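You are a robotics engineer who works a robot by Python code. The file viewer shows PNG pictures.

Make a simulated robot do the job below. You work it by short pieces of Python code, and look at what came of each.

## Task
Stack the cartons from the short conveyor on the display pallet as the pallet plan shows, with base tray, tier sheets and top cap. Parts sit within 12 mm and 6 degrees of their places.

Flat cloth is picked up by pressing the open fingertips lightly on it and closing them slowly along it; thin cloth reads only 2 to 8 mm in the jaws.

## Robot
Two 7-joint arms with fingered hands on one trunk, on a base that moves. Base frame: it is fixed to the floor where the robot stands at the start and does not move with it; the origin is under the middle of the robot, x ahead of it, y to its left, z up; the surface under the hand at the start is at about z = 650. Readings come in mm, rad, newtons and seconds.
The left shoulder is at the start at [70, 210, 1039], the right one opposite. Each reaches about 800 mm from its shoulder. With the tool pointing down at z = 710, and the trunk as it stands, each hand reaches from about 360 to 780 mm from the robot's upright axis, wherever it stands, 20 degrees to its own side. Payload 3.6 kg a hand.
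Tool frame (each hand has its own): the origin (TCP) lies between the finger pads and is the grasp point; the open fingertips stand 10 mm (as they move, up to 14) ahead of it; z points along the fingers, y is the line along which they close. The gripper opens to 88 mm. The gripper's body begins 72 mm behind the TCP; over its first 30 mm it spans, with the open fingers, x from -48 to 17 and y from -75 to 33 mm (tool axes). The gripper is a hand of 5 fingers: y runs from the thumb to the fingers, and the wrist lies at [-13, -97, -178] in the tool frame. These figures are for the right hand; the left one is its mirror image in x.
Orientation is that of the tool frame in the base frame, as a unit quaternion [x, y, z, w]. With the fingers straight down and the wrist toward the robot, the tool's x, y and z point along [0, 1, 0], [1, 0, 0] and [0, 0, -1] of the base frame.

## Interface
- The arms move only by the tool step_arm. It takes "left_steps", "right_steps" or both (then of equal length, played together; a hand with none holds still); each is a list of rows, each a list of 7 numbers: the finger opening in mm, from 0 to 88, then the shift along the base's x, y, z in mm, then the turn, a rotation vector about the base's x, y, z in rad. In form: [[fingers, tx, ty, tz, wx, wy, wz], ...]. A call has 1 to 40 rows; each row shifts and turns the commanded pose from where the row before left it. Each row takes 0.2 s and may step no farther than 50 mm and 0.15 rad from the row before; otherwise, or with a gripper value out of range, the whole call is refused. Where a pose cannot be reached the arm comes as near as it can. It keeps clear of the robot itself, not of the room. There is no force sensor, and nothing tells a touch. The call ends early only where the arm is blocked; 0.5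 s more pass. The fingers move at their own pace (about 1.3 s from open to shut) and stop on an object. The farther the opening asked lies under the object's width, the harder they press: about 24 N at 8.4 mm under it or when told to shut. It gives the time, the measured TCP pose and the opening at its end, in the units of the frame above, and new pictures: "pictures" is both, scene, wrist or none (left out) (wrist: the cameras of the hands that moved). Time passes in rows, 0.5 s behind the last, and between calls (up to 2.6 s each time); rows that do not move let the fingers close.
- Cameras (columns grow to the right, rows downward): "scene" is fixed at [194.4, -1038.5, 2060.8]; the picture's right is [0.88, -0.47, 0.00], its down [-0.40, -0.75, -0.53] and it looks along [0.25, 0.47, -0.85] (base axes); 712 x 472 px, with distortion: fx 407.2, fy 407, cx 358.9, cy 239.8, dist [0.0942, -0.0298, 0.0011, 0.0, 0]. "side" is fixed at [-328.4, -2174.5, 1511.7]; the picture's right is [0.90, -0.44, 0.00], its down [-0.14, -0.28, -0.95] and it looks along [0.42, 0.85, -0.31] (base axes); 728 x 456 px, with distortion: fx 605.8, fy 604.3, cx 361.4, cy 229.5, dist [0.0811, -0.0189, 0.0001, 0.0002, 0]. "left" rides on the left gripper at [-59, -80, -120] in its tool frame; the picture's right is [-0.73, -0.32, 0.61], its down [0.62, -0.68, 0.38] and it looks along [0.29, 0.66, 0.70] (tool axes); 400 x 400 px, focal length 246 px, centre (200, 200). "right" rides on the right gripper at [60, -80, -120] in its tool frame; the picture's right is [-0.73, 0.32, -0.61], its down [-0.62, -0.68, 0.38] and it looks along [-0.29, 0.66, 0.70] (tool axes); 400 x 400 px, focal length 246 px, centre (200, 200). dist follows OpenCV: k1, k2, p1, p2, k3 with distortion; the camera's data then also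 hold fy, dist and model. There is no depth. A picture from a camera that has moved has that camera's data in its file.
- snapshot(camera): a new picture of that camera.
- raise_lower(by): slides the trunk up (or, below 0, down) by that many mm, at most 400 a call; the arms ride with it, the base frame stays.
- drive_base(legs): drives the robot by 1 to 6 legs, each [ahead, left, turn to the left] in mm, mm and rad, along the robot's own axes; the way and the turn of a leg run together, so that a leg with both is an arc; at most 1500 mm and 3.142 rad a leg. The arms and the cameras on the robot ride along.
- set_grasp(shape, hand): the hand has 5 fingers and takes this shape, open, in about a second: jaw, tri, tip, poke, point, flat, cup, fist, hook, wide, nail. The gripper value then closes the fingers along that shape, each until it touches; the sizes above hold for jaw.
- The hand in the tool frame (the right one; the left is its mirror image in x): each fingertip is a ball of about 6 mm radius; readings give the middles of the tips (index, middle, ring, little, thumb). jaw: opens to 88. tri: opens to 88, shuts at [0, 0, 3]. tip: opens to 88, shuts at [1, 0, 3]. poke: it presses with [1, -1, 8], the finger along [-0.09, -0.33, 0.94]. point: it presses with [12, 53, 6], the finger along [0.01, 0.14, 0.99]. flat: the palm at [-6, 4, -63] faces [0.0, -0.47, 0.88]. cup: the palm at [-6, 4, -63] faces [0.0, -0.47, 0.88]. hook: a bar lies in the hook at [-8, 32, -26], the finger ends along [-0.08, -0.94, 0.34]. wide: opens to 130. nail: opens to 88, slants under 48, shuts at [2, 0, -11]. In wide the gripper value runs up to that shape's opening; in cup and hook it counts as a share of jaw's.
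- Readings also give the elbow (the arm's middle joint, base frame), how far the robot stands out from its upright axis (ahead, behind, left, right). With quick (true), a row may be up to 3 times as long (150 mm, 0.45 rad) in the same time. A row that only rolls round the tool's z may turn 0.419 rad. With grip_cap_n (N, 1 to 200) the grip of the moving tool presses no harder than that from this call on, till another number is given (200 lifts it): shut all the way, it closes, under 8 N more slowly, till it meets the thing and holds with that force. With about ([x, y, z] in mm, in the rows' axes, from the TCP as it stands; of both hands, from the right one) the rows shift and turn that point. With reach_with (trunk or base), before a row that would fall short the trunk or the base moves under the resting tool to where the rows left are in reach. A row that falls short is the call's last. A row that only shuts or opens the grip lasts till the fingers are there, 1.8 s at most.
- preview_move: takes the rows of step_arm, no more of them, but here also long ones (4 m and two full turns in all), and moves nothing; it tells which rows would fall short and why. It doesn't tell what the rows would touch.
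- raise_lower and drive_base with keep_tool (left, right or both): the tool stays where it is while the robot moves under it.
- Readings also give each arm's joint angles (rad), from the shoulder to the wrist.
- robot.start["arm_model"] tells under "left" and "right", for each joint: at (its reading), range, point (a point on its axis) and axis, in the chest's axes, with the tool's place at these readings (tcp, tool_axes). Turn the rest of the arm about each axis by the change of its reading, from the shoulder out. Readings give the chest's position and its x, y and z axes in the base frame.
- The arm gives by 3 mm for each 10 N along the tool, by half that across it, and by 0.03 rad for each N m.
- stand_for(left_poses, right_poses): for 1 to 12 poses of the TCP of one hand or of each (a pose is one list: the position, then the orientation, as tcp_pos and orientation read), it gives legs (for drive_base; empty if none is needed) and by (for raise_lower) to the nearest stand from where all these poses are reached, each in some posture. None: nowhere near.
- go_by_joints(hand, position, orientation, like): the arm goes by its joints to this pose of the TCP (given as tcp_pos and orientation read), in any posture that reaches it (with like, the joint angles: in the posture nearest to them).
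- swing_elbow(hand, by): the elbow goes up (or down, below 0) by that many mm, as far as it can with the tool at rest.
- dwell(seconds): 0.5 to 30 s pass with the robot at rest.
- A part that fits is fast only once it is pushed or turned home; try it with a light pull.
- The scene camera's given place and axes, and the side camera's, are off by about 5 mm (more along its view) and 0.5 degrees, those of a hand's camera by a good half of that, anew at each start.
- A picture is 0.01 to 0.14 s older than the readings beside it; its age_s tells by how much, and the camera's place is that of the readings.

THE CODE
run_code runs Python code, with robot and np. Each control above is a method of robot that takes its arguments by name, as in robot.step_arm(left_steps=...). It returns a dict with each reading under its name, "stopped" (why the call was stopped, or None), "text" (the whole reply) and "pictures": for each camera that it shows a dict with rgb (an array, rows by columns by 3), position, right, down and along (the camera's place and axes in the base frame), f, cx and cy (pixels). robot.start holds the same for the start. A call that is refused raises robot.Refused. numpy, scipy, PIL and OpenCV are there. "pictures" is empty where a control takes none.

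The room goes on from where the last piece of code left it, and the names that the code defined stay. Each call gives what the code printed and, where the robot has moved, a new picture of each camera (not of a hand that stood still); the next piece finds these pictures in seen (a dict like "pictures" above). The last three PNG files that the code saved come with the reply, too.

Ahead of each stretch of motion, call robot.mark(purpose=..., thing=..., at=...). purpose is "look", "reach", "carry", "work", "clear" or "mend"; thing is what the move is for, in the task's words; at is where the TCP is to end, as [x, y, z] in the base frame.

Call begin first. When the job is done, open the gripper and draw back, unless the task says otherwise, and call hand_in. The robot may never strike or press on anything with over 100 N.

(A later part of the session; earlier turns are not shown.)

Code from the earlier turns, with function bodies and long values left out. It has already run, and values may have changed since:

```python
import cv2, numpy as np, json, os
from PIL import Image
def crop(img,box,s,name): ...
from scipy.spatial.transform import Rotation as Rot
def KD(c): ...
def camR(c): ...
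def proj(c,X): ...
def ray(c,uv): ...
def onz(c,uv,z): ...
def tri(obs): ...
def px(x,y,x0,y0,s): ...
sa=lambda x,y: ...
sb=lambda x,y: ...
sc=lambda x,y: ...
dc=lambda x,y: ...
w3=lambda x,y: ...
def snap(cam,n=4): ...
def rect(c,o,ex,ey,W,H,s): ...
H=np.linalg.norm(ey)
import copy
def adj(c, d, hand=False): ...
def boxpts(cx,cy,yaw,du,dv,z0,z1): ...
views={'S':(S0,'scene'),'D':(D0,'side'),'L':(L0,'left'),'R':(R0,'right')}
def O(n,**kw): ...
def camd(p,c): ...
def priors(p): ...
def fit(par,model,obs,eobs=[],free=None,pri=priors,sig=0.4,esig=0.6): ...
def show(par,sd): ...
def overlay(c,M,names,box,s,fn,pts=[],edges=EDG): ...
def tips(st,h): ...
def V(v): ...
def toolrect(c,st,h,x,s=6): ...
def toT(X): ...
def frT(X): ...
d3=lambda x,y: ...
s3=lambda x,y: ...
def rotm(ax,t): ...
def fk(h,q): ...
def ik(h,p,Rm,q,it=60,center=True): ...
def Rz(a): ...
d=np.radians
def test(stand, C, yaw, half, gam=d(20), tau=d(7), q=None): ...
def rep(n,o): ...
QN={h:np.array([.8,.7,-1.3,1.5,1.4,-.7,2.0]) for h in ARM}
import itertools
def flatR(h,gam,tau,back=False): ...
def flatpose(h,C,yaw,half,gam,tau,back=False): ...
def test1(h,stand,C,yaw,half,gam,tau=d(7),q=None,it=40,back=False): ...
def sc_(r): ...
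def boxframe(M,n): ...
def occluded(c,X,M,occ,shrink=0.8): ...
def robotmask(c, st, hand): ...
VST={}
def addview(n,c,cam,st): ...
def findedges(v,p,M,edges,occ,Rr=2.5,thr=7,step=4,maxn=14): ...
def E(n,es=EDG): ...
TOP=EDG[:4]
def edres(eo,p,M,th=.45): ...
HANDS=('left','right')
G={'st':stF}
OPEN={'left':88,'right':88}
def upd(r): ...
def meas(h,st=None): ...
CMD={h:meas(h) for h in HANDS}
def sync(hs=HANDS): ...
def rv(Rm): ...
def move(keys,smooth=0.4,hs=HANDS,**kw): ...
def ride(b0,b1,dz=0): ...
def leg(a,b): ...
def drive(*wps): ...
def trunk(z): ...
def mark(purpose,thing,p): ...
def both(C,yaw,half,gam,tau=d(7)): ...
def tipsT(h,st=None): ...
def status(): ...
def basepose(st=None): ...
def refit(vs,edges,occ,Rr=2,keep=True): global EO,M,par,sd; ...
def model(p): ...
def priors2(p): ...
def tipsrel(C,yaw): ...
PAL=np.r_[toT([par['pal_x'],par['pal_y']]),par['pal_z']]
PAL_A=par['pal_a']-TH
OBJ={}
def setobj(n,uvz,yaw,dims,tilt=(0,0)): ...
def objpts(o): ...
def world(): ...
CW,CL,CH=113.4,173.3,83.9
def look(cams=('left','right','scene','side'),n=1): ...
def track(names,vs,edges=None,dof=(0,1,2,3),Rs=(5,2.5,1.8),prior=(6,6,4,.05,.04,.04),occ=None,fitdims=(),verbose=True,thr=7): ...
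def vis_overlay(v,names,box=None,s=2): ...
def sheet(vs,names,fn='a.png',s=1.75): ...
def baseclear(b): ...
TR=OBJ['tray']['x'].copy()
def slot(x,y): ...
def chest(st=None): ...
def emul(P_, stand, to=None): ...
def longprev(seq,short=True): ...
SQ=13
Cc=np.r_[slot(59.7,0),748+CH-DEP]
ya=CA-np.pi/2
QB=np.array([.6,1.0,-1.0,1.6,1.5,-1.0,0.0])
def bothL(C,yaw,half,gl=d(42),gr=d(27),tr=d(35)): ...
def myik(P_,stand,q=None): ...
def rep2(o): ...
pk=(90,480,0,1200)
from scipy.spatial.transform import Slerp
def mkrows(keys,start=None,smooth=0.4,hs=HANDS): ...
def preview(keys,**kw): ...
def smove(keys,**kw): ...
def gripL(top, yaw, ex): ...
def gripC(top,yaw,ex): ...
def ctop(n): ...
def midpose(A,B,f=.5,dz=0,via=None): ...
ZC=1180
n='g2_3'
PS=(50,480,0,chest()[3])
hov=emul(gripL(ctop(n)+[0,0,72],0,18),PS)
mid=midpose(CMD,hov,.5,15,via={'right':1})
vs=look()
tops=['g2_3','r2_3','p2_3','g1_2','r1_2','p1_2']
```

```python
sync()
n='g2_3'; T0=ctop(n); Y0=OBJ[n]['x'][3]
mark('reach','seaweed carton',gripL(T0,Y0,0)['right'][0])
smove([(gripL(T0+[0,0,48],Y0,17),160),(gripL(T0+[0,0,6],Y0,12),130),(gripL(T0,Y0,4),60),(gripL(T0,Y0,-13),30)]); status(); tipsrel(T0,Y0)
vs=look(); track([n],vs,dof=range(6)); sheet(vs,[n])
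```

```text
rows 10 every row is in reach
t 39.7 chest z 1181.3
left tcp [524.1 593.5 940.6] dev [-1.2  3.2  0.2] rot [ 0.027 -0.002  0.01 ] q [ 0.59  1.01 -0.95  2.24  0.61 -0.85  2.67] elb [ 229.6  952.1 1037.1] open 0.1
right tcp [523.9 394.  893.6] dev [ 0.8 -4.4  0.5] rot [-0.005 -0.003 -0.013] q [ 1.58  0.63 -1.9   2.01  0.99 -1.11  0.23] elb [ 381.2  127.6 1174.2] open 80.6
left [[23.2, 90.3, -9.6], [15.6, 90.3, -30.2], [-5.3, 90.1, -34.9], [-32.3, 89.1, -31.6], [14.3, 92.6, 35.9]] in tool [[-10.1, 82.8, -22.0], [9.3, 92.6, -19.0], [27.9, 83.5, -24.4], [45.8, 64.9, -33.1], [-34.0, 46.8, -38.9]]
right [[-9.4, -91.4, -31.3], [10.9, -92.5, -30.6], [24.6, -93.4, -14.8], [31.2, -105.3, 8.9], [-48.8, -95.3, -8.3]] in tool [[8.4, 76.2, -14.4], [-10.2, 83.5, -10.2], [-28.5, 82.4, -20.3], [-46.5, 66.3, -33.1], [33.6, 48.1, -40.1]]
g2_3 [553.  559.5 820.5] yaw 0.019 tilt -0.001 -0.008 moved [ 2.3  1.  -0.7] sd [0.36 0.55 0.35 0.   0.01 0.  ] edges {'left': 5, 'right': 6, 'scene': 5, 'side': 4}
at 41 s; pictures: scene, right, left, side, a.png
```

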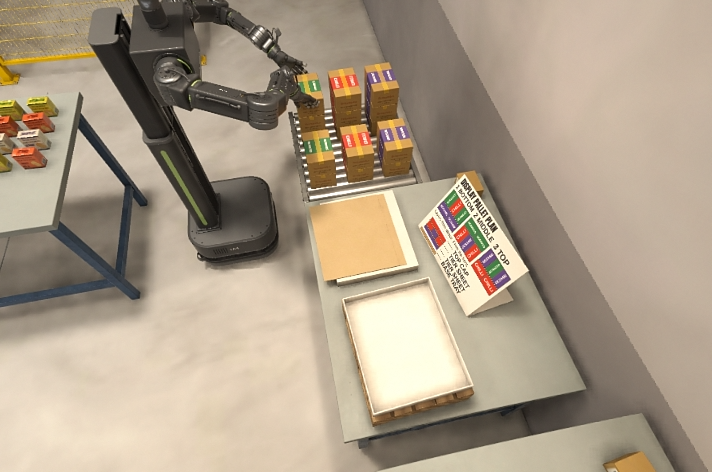

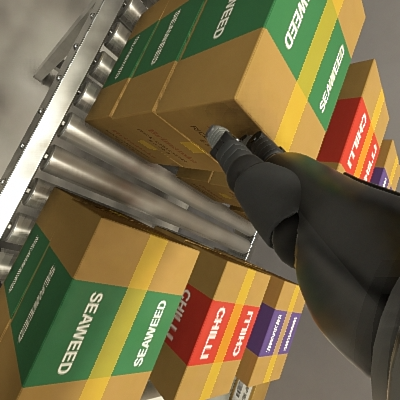

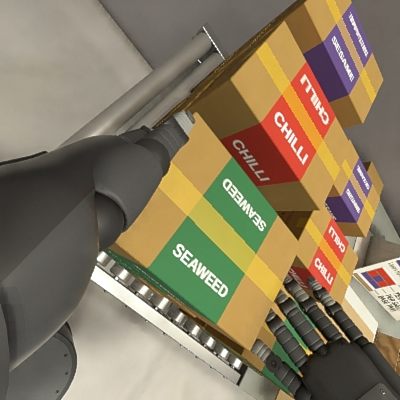

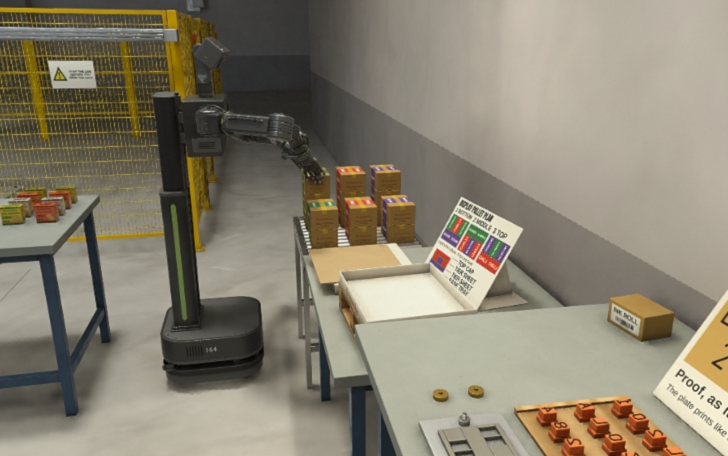

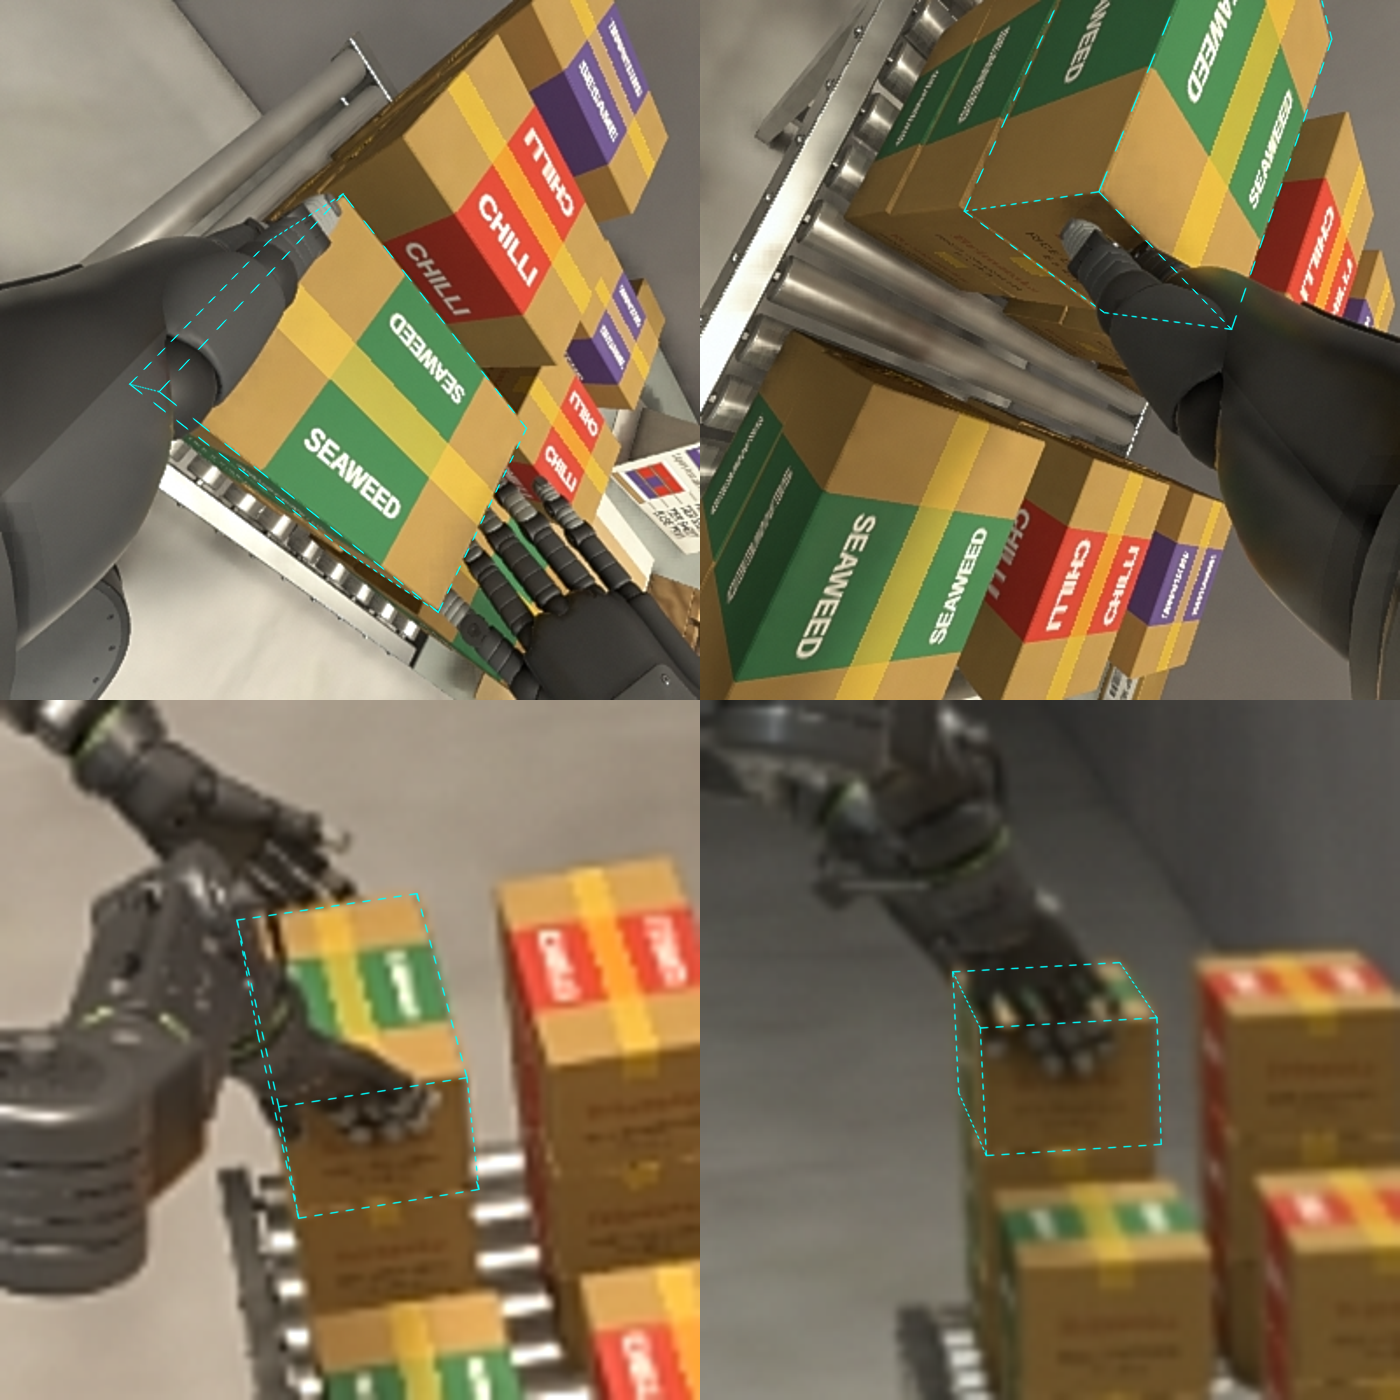

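```python
PLS={-1:(290,-390,d(-35)),0:(290,-280,d(-37)),1:(285,-190,d(-40))}
tgt=np.r_[slot(59.7,-119.5),748+85]
mark('carry','seaweed carton',gripL(tgt,ya,0)['right'][0])
def carried(n,C0,Y0,C1,Y1):
    x=OBJ[n]['x']; x[:3]=np.array(C1)+Rz(Y1-Y0)@(x[:3]-C0); x[3]+=Y1-Y0; x[4:6]=(Rz(Y1-Y0)@np.r_[x[4:6],0])[:2]
T1=T0+[-10,-5,45]
smove([(gripL(T0+[0,0,12],Y0,-13),50),(gripL(T1,Y0,-13),110)]); carried(n,T0,Y0,T1,Y0); status(); tipsrel(T1,Y0)
vs=look(); track([n],vs,dof=range(6),Rs=(8,4,2)); sheet(vs,[n])
```

```text
rows 5 every row is in reach
t 42.3 chest z 1182.0
left tcp [513.6 591.2 983.7] dev [-1.7  5.9 -1.7] rot [0.039 0.003 0.013] q [ 0.66  1.03 -0.9   2.35  0.69 -0.98  2.7 ] elb [ 239.7  957.1 1053.4] open 80.7
right tcp [514.3 386.4 934.4] dev [ 1.2 -7.  -3.7] rot [-0.023  0.005 -0.019] q [ 1.66  0.68 -1.86  2.09  1.08 -1.2   0.21] elb [ 375.5  115.6 1199.2] open 0.0
left [[21.3, 89.2, -9.0], [13.5, 89.1, -29.9], [-5.6, 89.8, -36.8], [-33.0, 89.2, -32.8], [13.6, 95.4, 34.5]] in tool [[-10.4, 78.8, -18.8], [9.4, 88.7, -15.5], [28.1, 82.6, -20.5], [45.9, 63.6, -30.0], [-34.0, 46.8, -38.9]]
right [[-9.8, -89.7, -35.9], [11.3, -91.6, -35.7], [25.4, -96.4, -20.6], [32.1, -108.0, 3.2], [-47.9, -97.8, -13.6]] in tool [[10.2, 79.4, -17.9], [-9.1, 86.5, -12.9], [-28.5, 82.4, -20.3], [-46.5, 66.3, -33.1], [33.6, 48.1, -40.1]]
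g2_3 [540.6 555.4 863.1] yaw 0.017 tilt 0.023 0.020 moved [-2.4  0.9 -2.5] sd [0.32 0.61 0.36 0.   0.01 0.  ] edges {'left': 4, 'right': 6, 'scene': 5, 'side': 4}
at 42 s; pictures: scene, right, left, side, a.png
```

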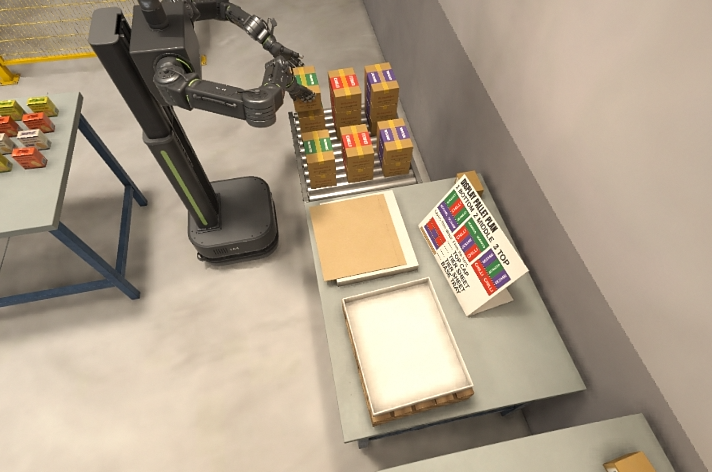

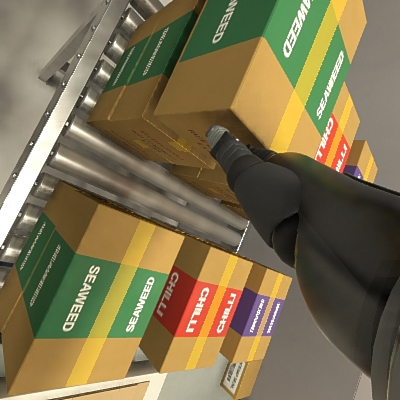

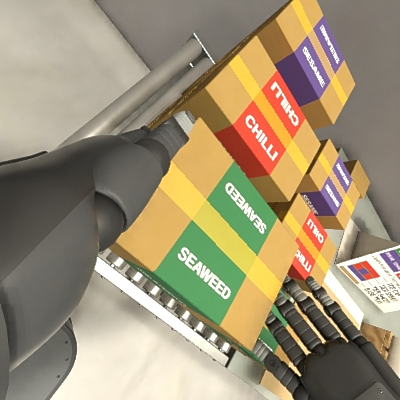

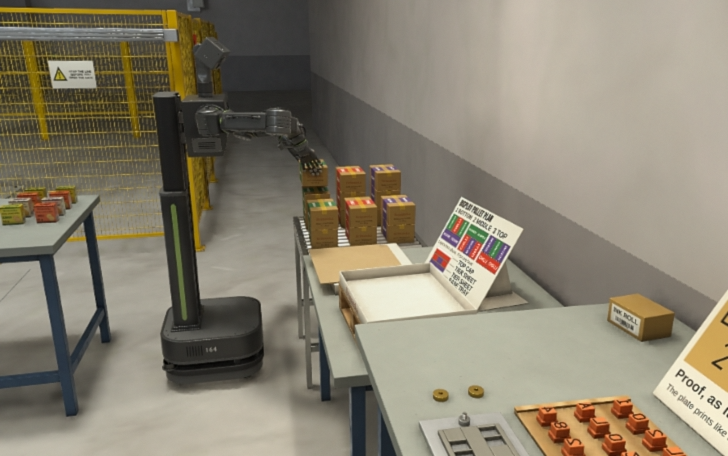

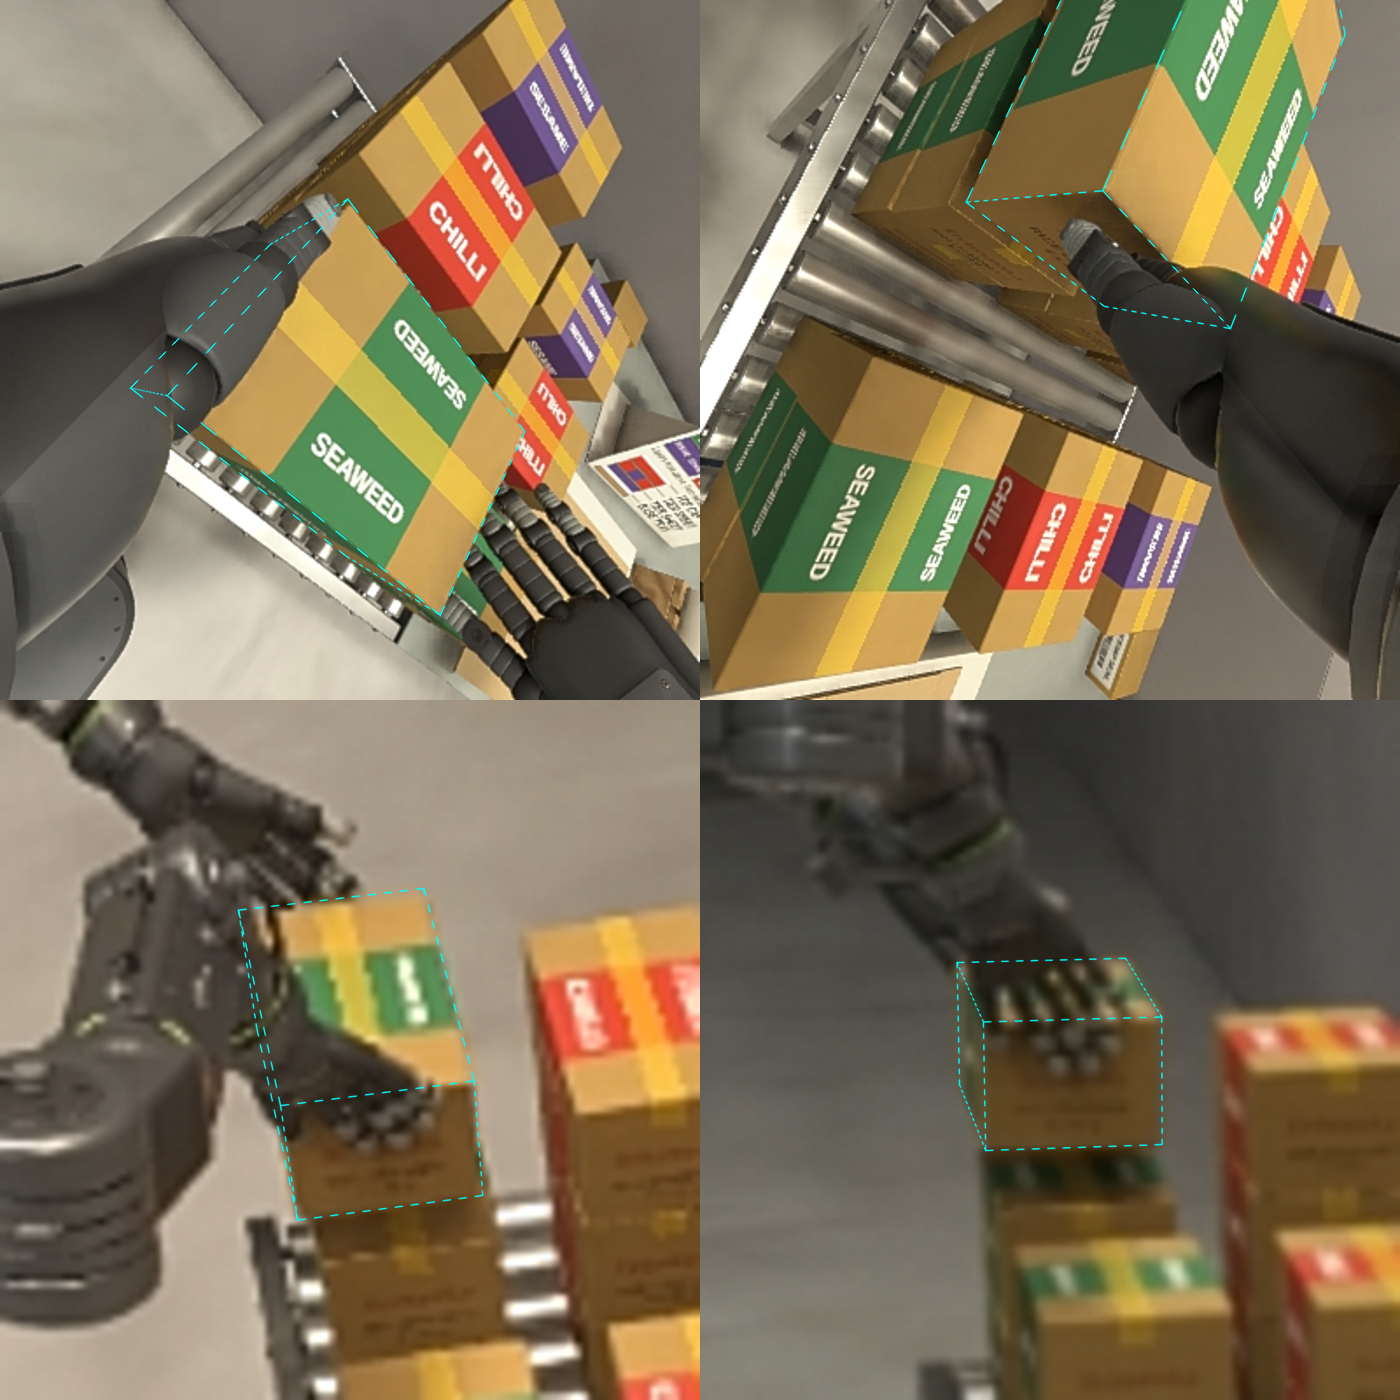

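```python
def pathpts(a,wps,n=25):
    out=[]
    for w in wps:
        l=leg(a,w)
        for f in np.linspace(0,1,n):
            th=l[2]*f; Vm=np.eye(2) if abs(th)<1e-4 else np.array([[np.sin(th),np.cos(th)-1],[1-np.cos(th),np.sin(th)]])/th
            out.append(np.r_[np.array(a[:2])+(Rz(a[2])@np.r_[Vm@np.array(l[:2])*f,0])[:2],a[2]+th])
        a=w
    return np.array(out)
def route(b,a=None):
    a=basepose() if a is None else np.array(a[:3]); b=np.array(b[:3],float)
    need=min(50,baseclear(a)-3,baseclear(b)-3)
    cl=lambda w:min(baseclear(p) for p in pathpts(a,w))
    if cl([b])>=need: return [b]
    best=None
    for u,v,f in itertools.product((90,120,150,180,210),(-160,-100,-40,20),(0,.25,.5)):
        m=np.array([u,v,(a[2] if a[1]>b[1] else b[2])*(1-f)+(b[2] if a[1]>b[1] else a[2])*f])
        if cl([m,b])>=need:
            pp=pathpts(a,[m,b]); ln=np.linalg.norm(np.diff(pp[:,:2],axis=0),axis=1).sum()
            if best is None or ln<best[0]: best=(ln,[m,b])
    return best[1]
def go(b,held=None):
    w=route(b); print('route',[np.round(x,2).tolist() for x in w]); b0=basepose(); r=drive(*w); b1=basepose()
    if r['stopped']: raise RuntimeError('drive stopped')
    if held:
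        carried(held,np.r_[b0[:2],0],b0[2],np.r_[b1[:2],0],b1[2]); H['C']=np.r_[b1[:2],0]+Rz(b1[2]-b0[2])@(H['C']-np.r_[b0[:2],0]); H['Y']+=b1[2]-b0[2]
H=dict(C=T1.copy(),Y=Y0,grip=gripL,ex=(-13,-13),n=n)
def ckeys(way):
    # way: list of (top point, yaw, speed[,ex]) for the clamp frame; turns are cut finely
    keys=[]; C,Y=H['C'],H['Y']; ex=np.array(H['ex'],float)
    for w in way:
        e2=np.array(w[3],float) if len(w)>3 else ex; m=max(1,int(np.ceil(abs(w[1]-Y)/.1)))
        for i in range(1,m+1): keys.append((H['grip'](C+(np.array(w[0])-C)*i/m,Y+(w[1]-Y)*i/m,ex+(e2-ex)*i/m),w[2]))
        C,Y,ex=np.array(w[0],float),w[1],e2
    return keys,C,Y,ex
def cmove(way,extra=[],**kw):
    keys,C,Y,ex=ckeys(way); smove(keys+extra,**kw)
    if H['n']: carried(H['n'],H['C'],H['Y'],C,Y)
    H.update(C=C,Y=Y,ex=ex)
def aim(uv,zbot,yaw):
    # clamp-frame top point and yaw that put the held carton's middle at uv, its underside at zbot
    x=OBJ[H['n']]['x']; mid=x[:3]+Rot.from_rotvec([x[4],x[5],0]).apply([0,0,CH*.3]); dy=yaw-x[3]
    return np.r_[uv,zbot+CH*.3]+Rz(dy)@(H['C']-mid),H['Y']+dy
FL1=748.8
go(PLS[-1],held=n)
uv=slot(59.7,-119.5); Cq,Yq=aim(uv,FL1+50,ya)
print(H,Cq,Yq)
cmove([(Cq+[0,0,30],Yq,150),(Cq,Yq,110)]); status()
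vs=look(); track([n],vs,dof=range(6),Rs=(8,4,2)); track(['tray'],vs,edges={'tray':TOP},dof=(0,1,3)); sheet(vs,[n,'tray']); print(uv,ya)
```

```text
route [[210.0, -160.0, 0.0], [290.0, -390.0, -0.61]]
base [ 284.61  -402.452   -0.592] t 72.7
{'C': array([ 724.2, -632.3,  950.1]), 'Y': np.float64(-0.5752798759619013), 'grip': <function gripL at 0x7fc53d3ae5c0>, 'ex': (-13, -13), 'n': 'g2_3'} [ 761.  -674.5  885.8] -1.5057260094226876
rows 11 every row is in reach
t 75.8 chest z 1182.1
left tcp [ 798.2 -643.8  920.7] dev [ 6.6  4.  -0.4] rot [ 0.002 -0.039  0.016] q [ 0.99  0.58 -1.    1.15  1.88 -1.23  0.81] elb [ 734.  -275.1 1043.8] open 0.0
right tcp [ 590.9 -653.6  870.2] dev [-8.9  0.2 -3.6] rot [-0.006  0.034 -0.016] q [ 1.83  0.07 -2.22  1.92  1.34 -1.26  1.47] elb [ 473.6 -780.9 1243.9] open 0.0
g2_3 [ 765.4 -670.1  798.4] yaw -1.499 tilt 0.077 -0.012 moved [ 2.5  4.3 -0.4] sd [0.38 0.26 0.29 0.   0.   0.  ] edges {'left': 5, 'right': 6, 'scene': 5, 'side': 7} 
tray [ 694.5 -556.3  744.8] yaw 0.076 tilt 0.000 0.000 moved [-0.6  3.7  0. ] sd [0.71 0.76 0.01] edges {'left': 0, 'right': 1, 'scene': 3, 'side': 3} 
[ 762.3 -674.9] -1.5107963267948965
at 76 s; pictures: scene, right, left, side, a.png
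```

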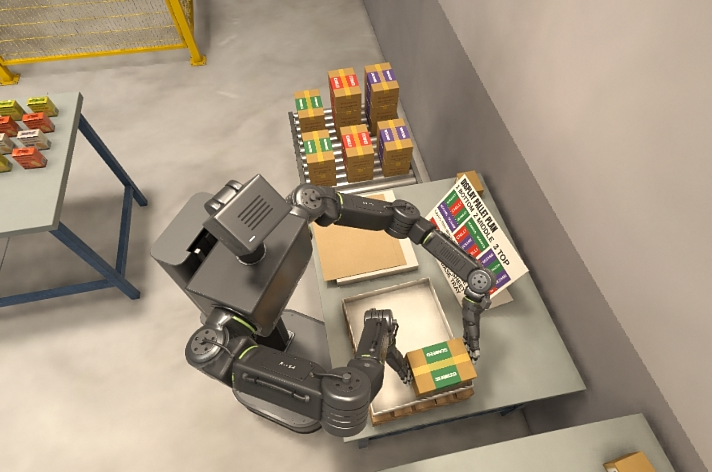

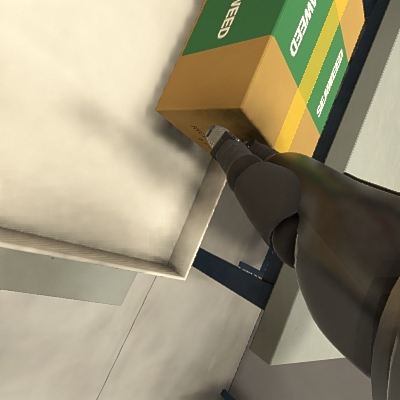

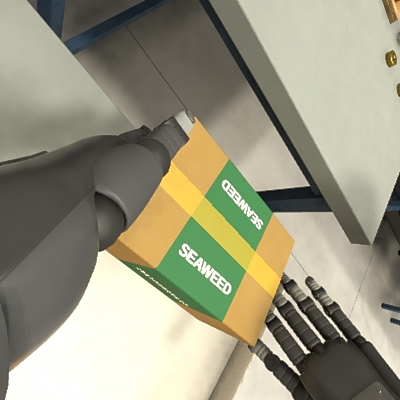

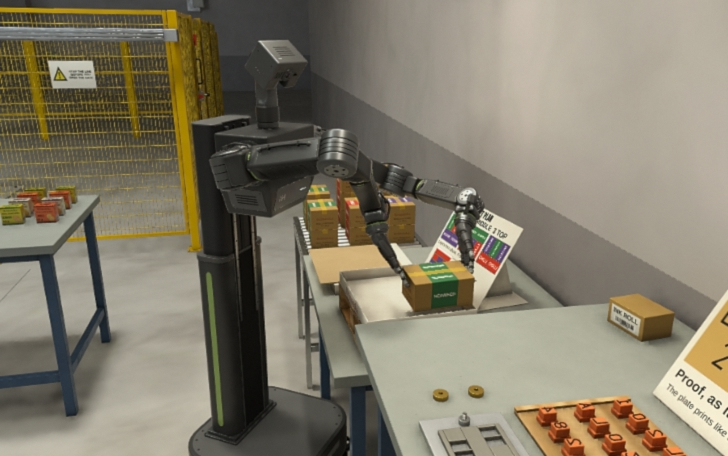

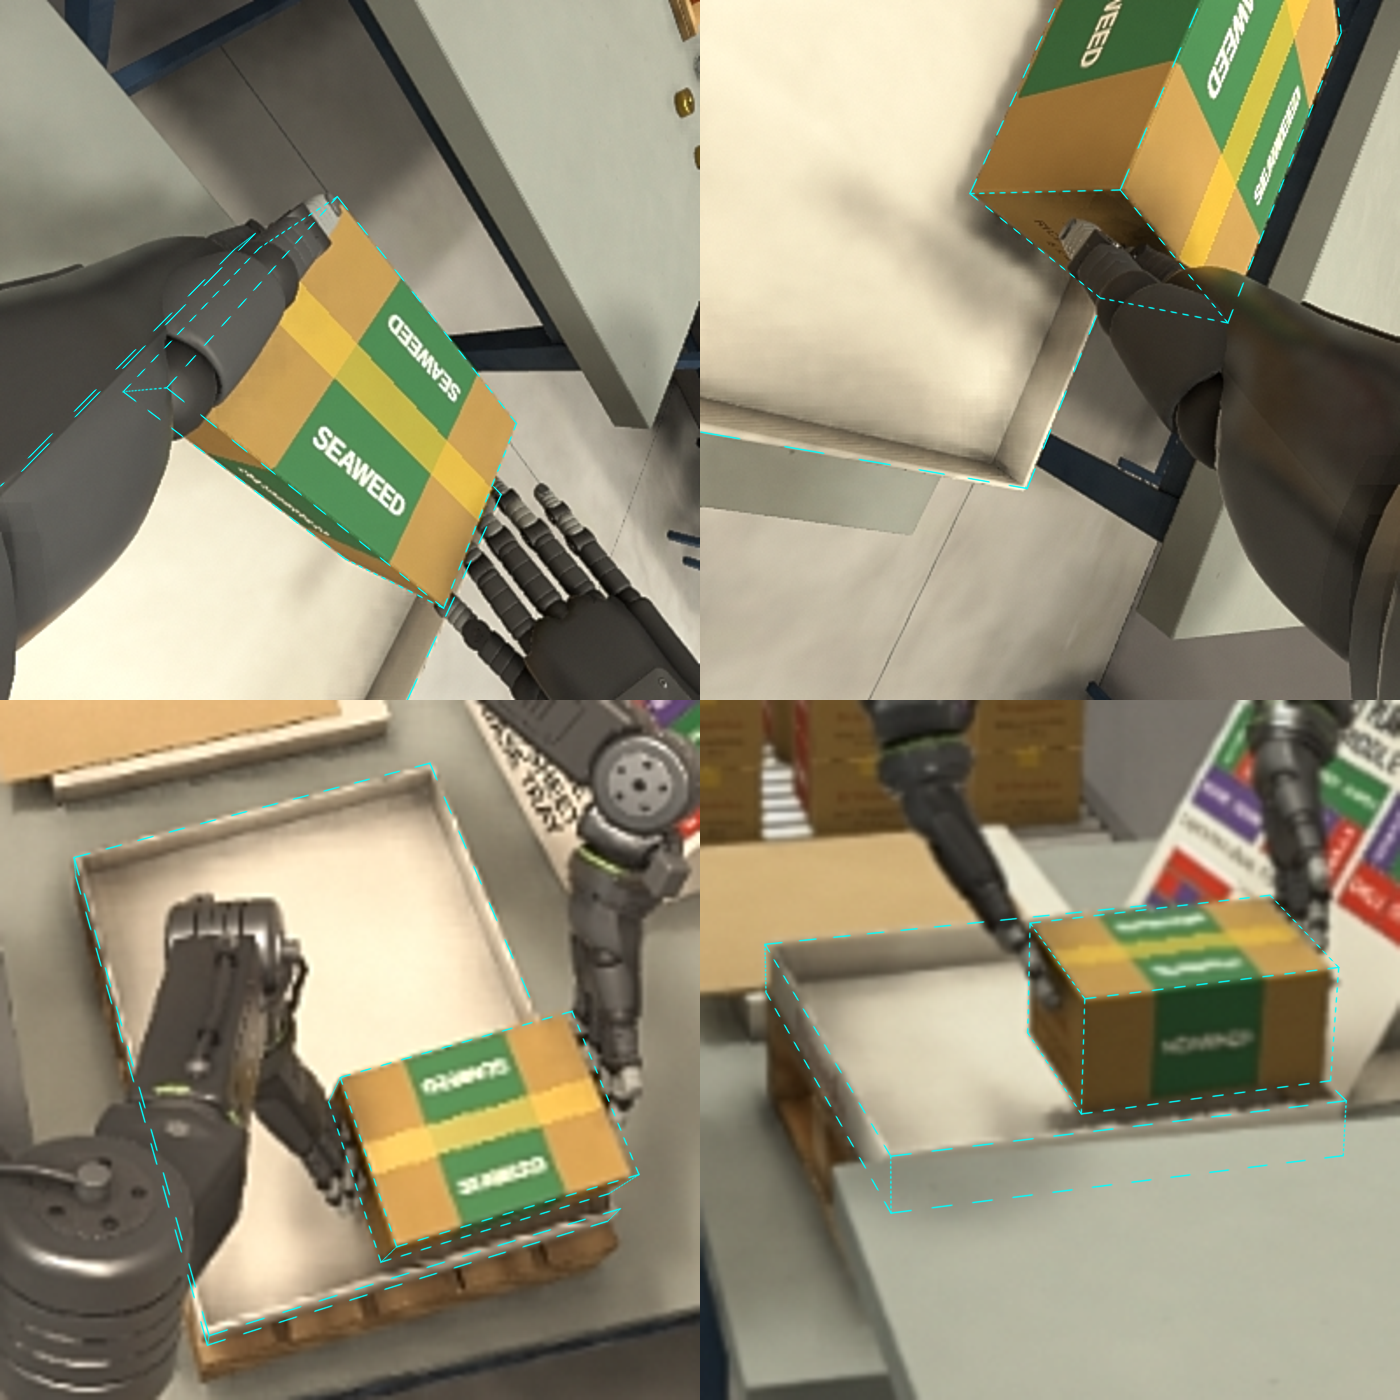

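```python
OBJ['tray']['x']=TR.copy()
H['R']=Rz(H['Y'])
def gripR(grip,C,Rm,ex):
    return {h:(np.array(C)+Rm@v[0],Rm@v[1]) for h,v in grip([0,0,0],0,ex).items()}
def objR(n): x=OBJ[n]['x']; return Rot.from_rotvec([x[4],x[5],0]).as_matrix()@Rz(x[3])
def setR(n,p,Rm):
    z=Rm[:,2]; ax=np.cross([0,0,1],z); s=np.linalg.norm(ax); w=ax/s*np.arcsin(s) if s>1e-9 else np.zeros(3); Q=Rot.from_rotvec(-w).as_matrix()@Rm
    y=np.arctan2(Q[1,0],Q[0,0]); y+=2*np.pi*round((OBJ[n]['x'][3]-y)/(2*np.pi)); OBJ[n]['x'][:]=np.r_[p,y,w[:2]]
def carriedR(n,C0,R0,C1,R1):
    Q=R1@R0.T; setR(n,np.array(C1)+Q@(OBJ[n]['x'][:3]-C0),Q@objR(n))
def ckeys(way):
    keys=[]; C,Rm=H['C'],H['R']; ex=np.array(H['ex'],float)
    for w in way:
        e2=np.array(w[3],float)*np.ones(2) if len(w)>3 else ex; dw=rv(w[1]@Rm.T); m=max(1,int(np.ceil(np.linalg.norm(dw)/.1)))
        for i in range(1,m+1): keys.append((gripR(H['grip'],C+(np.array(w[0])-C)*i/m,Rot.from_rotvec(dw*i/m).as_matrix()@Rm,ex+(e2-ex)*i/m),w[2]))
        C,Rm,ex=np.array(w[0],float),w[1],e2
    return keys,C,Rm,ex
def cmove(way,extra=[],**kw):
    keys,C,Rm,ex=ckeys(way); smove(keys+extra,**kw)
    if H['n']: carriedR(H['n'],H['C'],H['R'],C,Rm)
    H.update(C=C,R=Rm,ex=ex)
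def aim(uv,zbot,yaw):
    n=H['n']; Q=Rz(yaw)@objR(n).T
    return np.r_[uv,zbot]+Q@(H['C']-OBJ[n]['x'][:3]),Q@H['R']
def go(b):
    w=route(b); print('route',[np.round(x,2).tolist() for x in w],'t',G['st']['time']); b0=basepose(); r=drive(*w); b1=basepose()
    a=(np.r_[b0[:2],0],Rz(b0[2]),np.r_[b1[:2],0],Rz(b1[2])); Q=Rz(b1[2]-b0[2])
    if H['n']: carriedR(H['n'],*a)
    H['C']=a[2]+Q@(H['C']-a[0]); H['R']=Q@H['R']
    if r['stopped']: raise RuntimeError('drive stopped')
def rel(n):
    x=OBJ[n]['x']; return (Rz(-PAL_A)@np.r_[x[:2]-PAL[:2],0])[:2],round(float(np.degrees((x[3]-PAL_A+np.pi/4)%(np.pi/2)-np.pi/4)),1)
up=lambda z:np.array([0,0,z])
Cq,Rq=aim(uv,FL1,ya)
mark('carry','seaweed carton',gripR(gripL,Cq,Rq,-13)['right'][0])
cmove([(Cq+up(44),Rq,40),(Cq+up(10),Rq,70),(Cq-up(1.5),Rq,35)]); H['n']=None
mark('clear','seaweed carton',gripR(gripL,Cq+up(60),Rq,18)['right'][0])
cmove([(Cq+up(1),Rq,30,4),(Cq+up(12),Rq,70,14),(Cq+up(62),Rq,140,18)])
OBJ[n]['x'][[2,4,5]]=FL1,0,0
vs=look(); track([n],vs,dof=(0,1,2,3)); sheet(vs,[n,'tray']); print(uv,ya,rel(n))
```

```text
rows 9 every row is in reach
rows 8 every row is in reach
g2_3 [ 758.5 -671.2  750. ] yaw -1.491 tilt 0.000 0.000 moved [-3.8  3.7  1.2] sd [0.3  0.28 0.31 0.  ] edges {'left': 3, 'right': 3, 'scene': 4, 'side': 5} 
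[ 762.3 -674.9] -1.5107963267948965 (array([  55.8, -116.8]), 1.4)
at 80 s; pictures: scene, right, left, side, a.png
```

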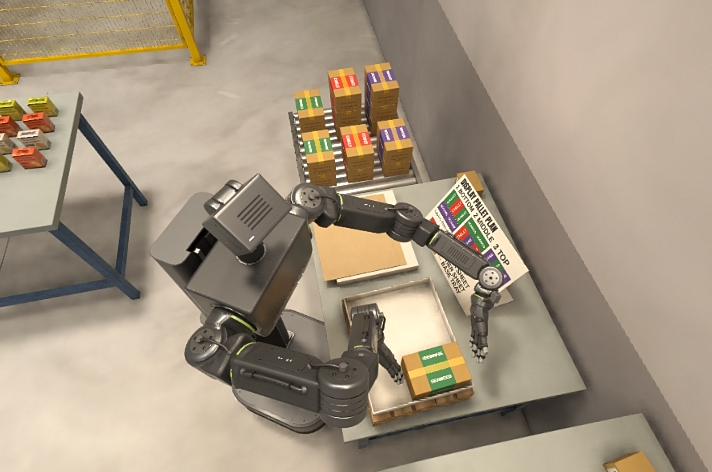

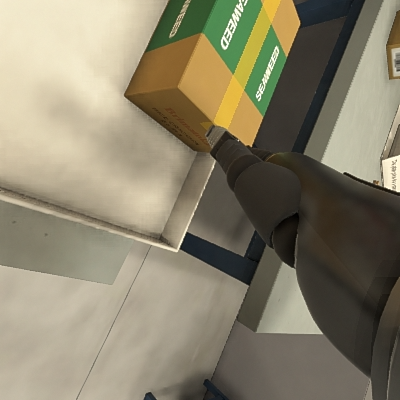

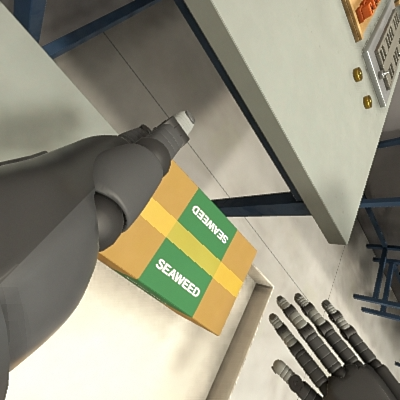

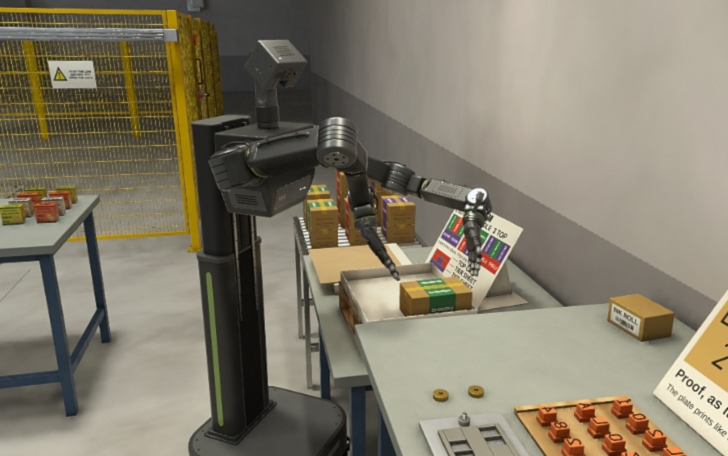

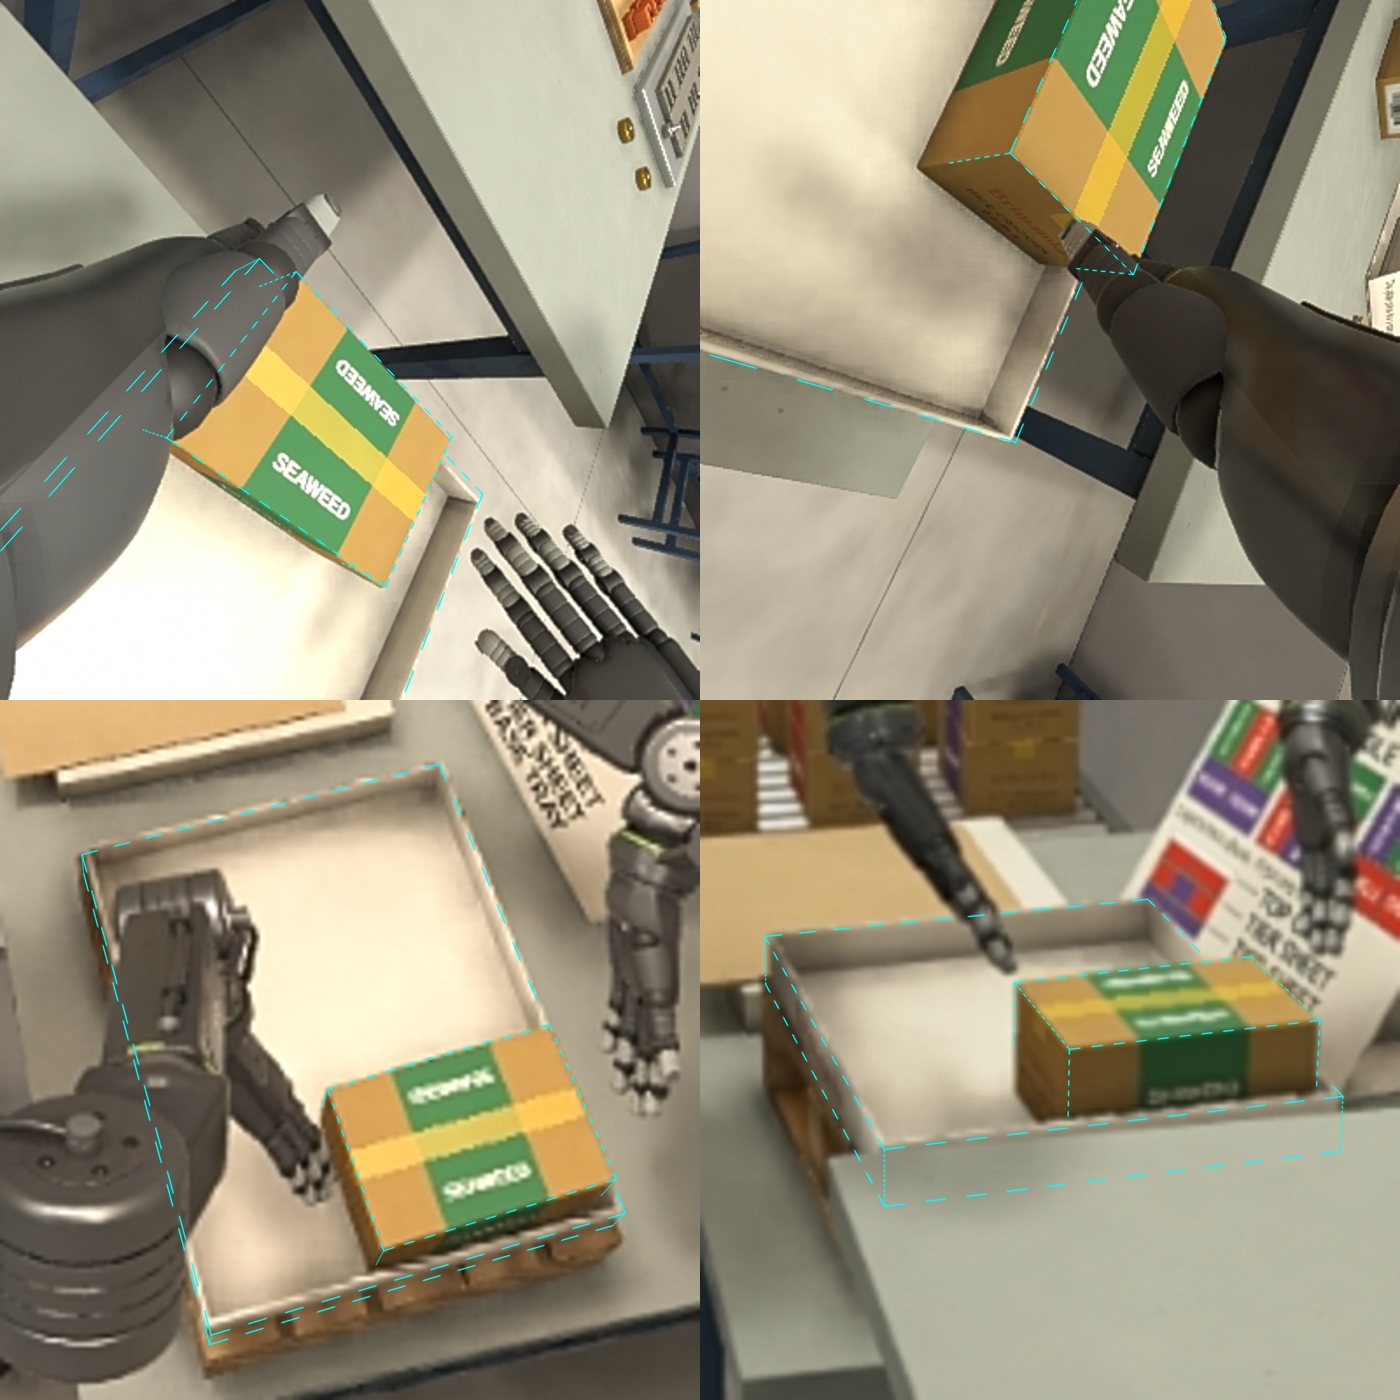

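```python
def zoom(v,names,box,s):
    return vis_overlay(v,names,box=box,s=s)
a=zoom(vs[2],[],(335,268,485,428),7); Image.fromarray(a).save('a.png')
Image.fromarray(np.hstack([zoom(vs[0],[],(220,240,300,320),8),zoom(vs[1],[],(140,190,220,270),8)])).save('b.png')
Image.fromarray(zoom(vs[3],[],(330,255,490,335),8)).save('c.png')
Mw=world()
for v,o,s in ((vs[2],(335,268),7),(vs[0],(220,240),8),(vs[1],(140,190),8),(vs[3],(330,255),8)):
    print(v,{k:((proj(V(v),Mw['tray.'+k])[0]-o+.5)*s).round().tolist() for k in('nlt','nrt','frt','flt')})
```

```text
v_7_scene {'nlt': [55.0, 220.0], 'nrt': [274.0, 1037.0], 'frt': [978.0, 830.0], 'flt': [662.0, 66.0]}
v_7_left {'nlt': [-540.0, 2857.0], 'nrt': [444.0, 335.0], 'frt': [-576.0, -740.0], 'flt': [-3967.0, 3093.0]}
v_7_right {'nlt': [-20370.0, -5410.0], 'nrt': [321.0, 500.0], 'frt': [1046.0, -1244.0], 'flt': [-3706.0, -11442.0]}
v_7_side {'nlt': [76.0, 133.0], 'nrt': [305.0, 542.0], 'frt': [1185.0, 440.0], 'flt': [811.0, 62.0]}
at 80 s; pictures: a.png, b.png, c.png
```

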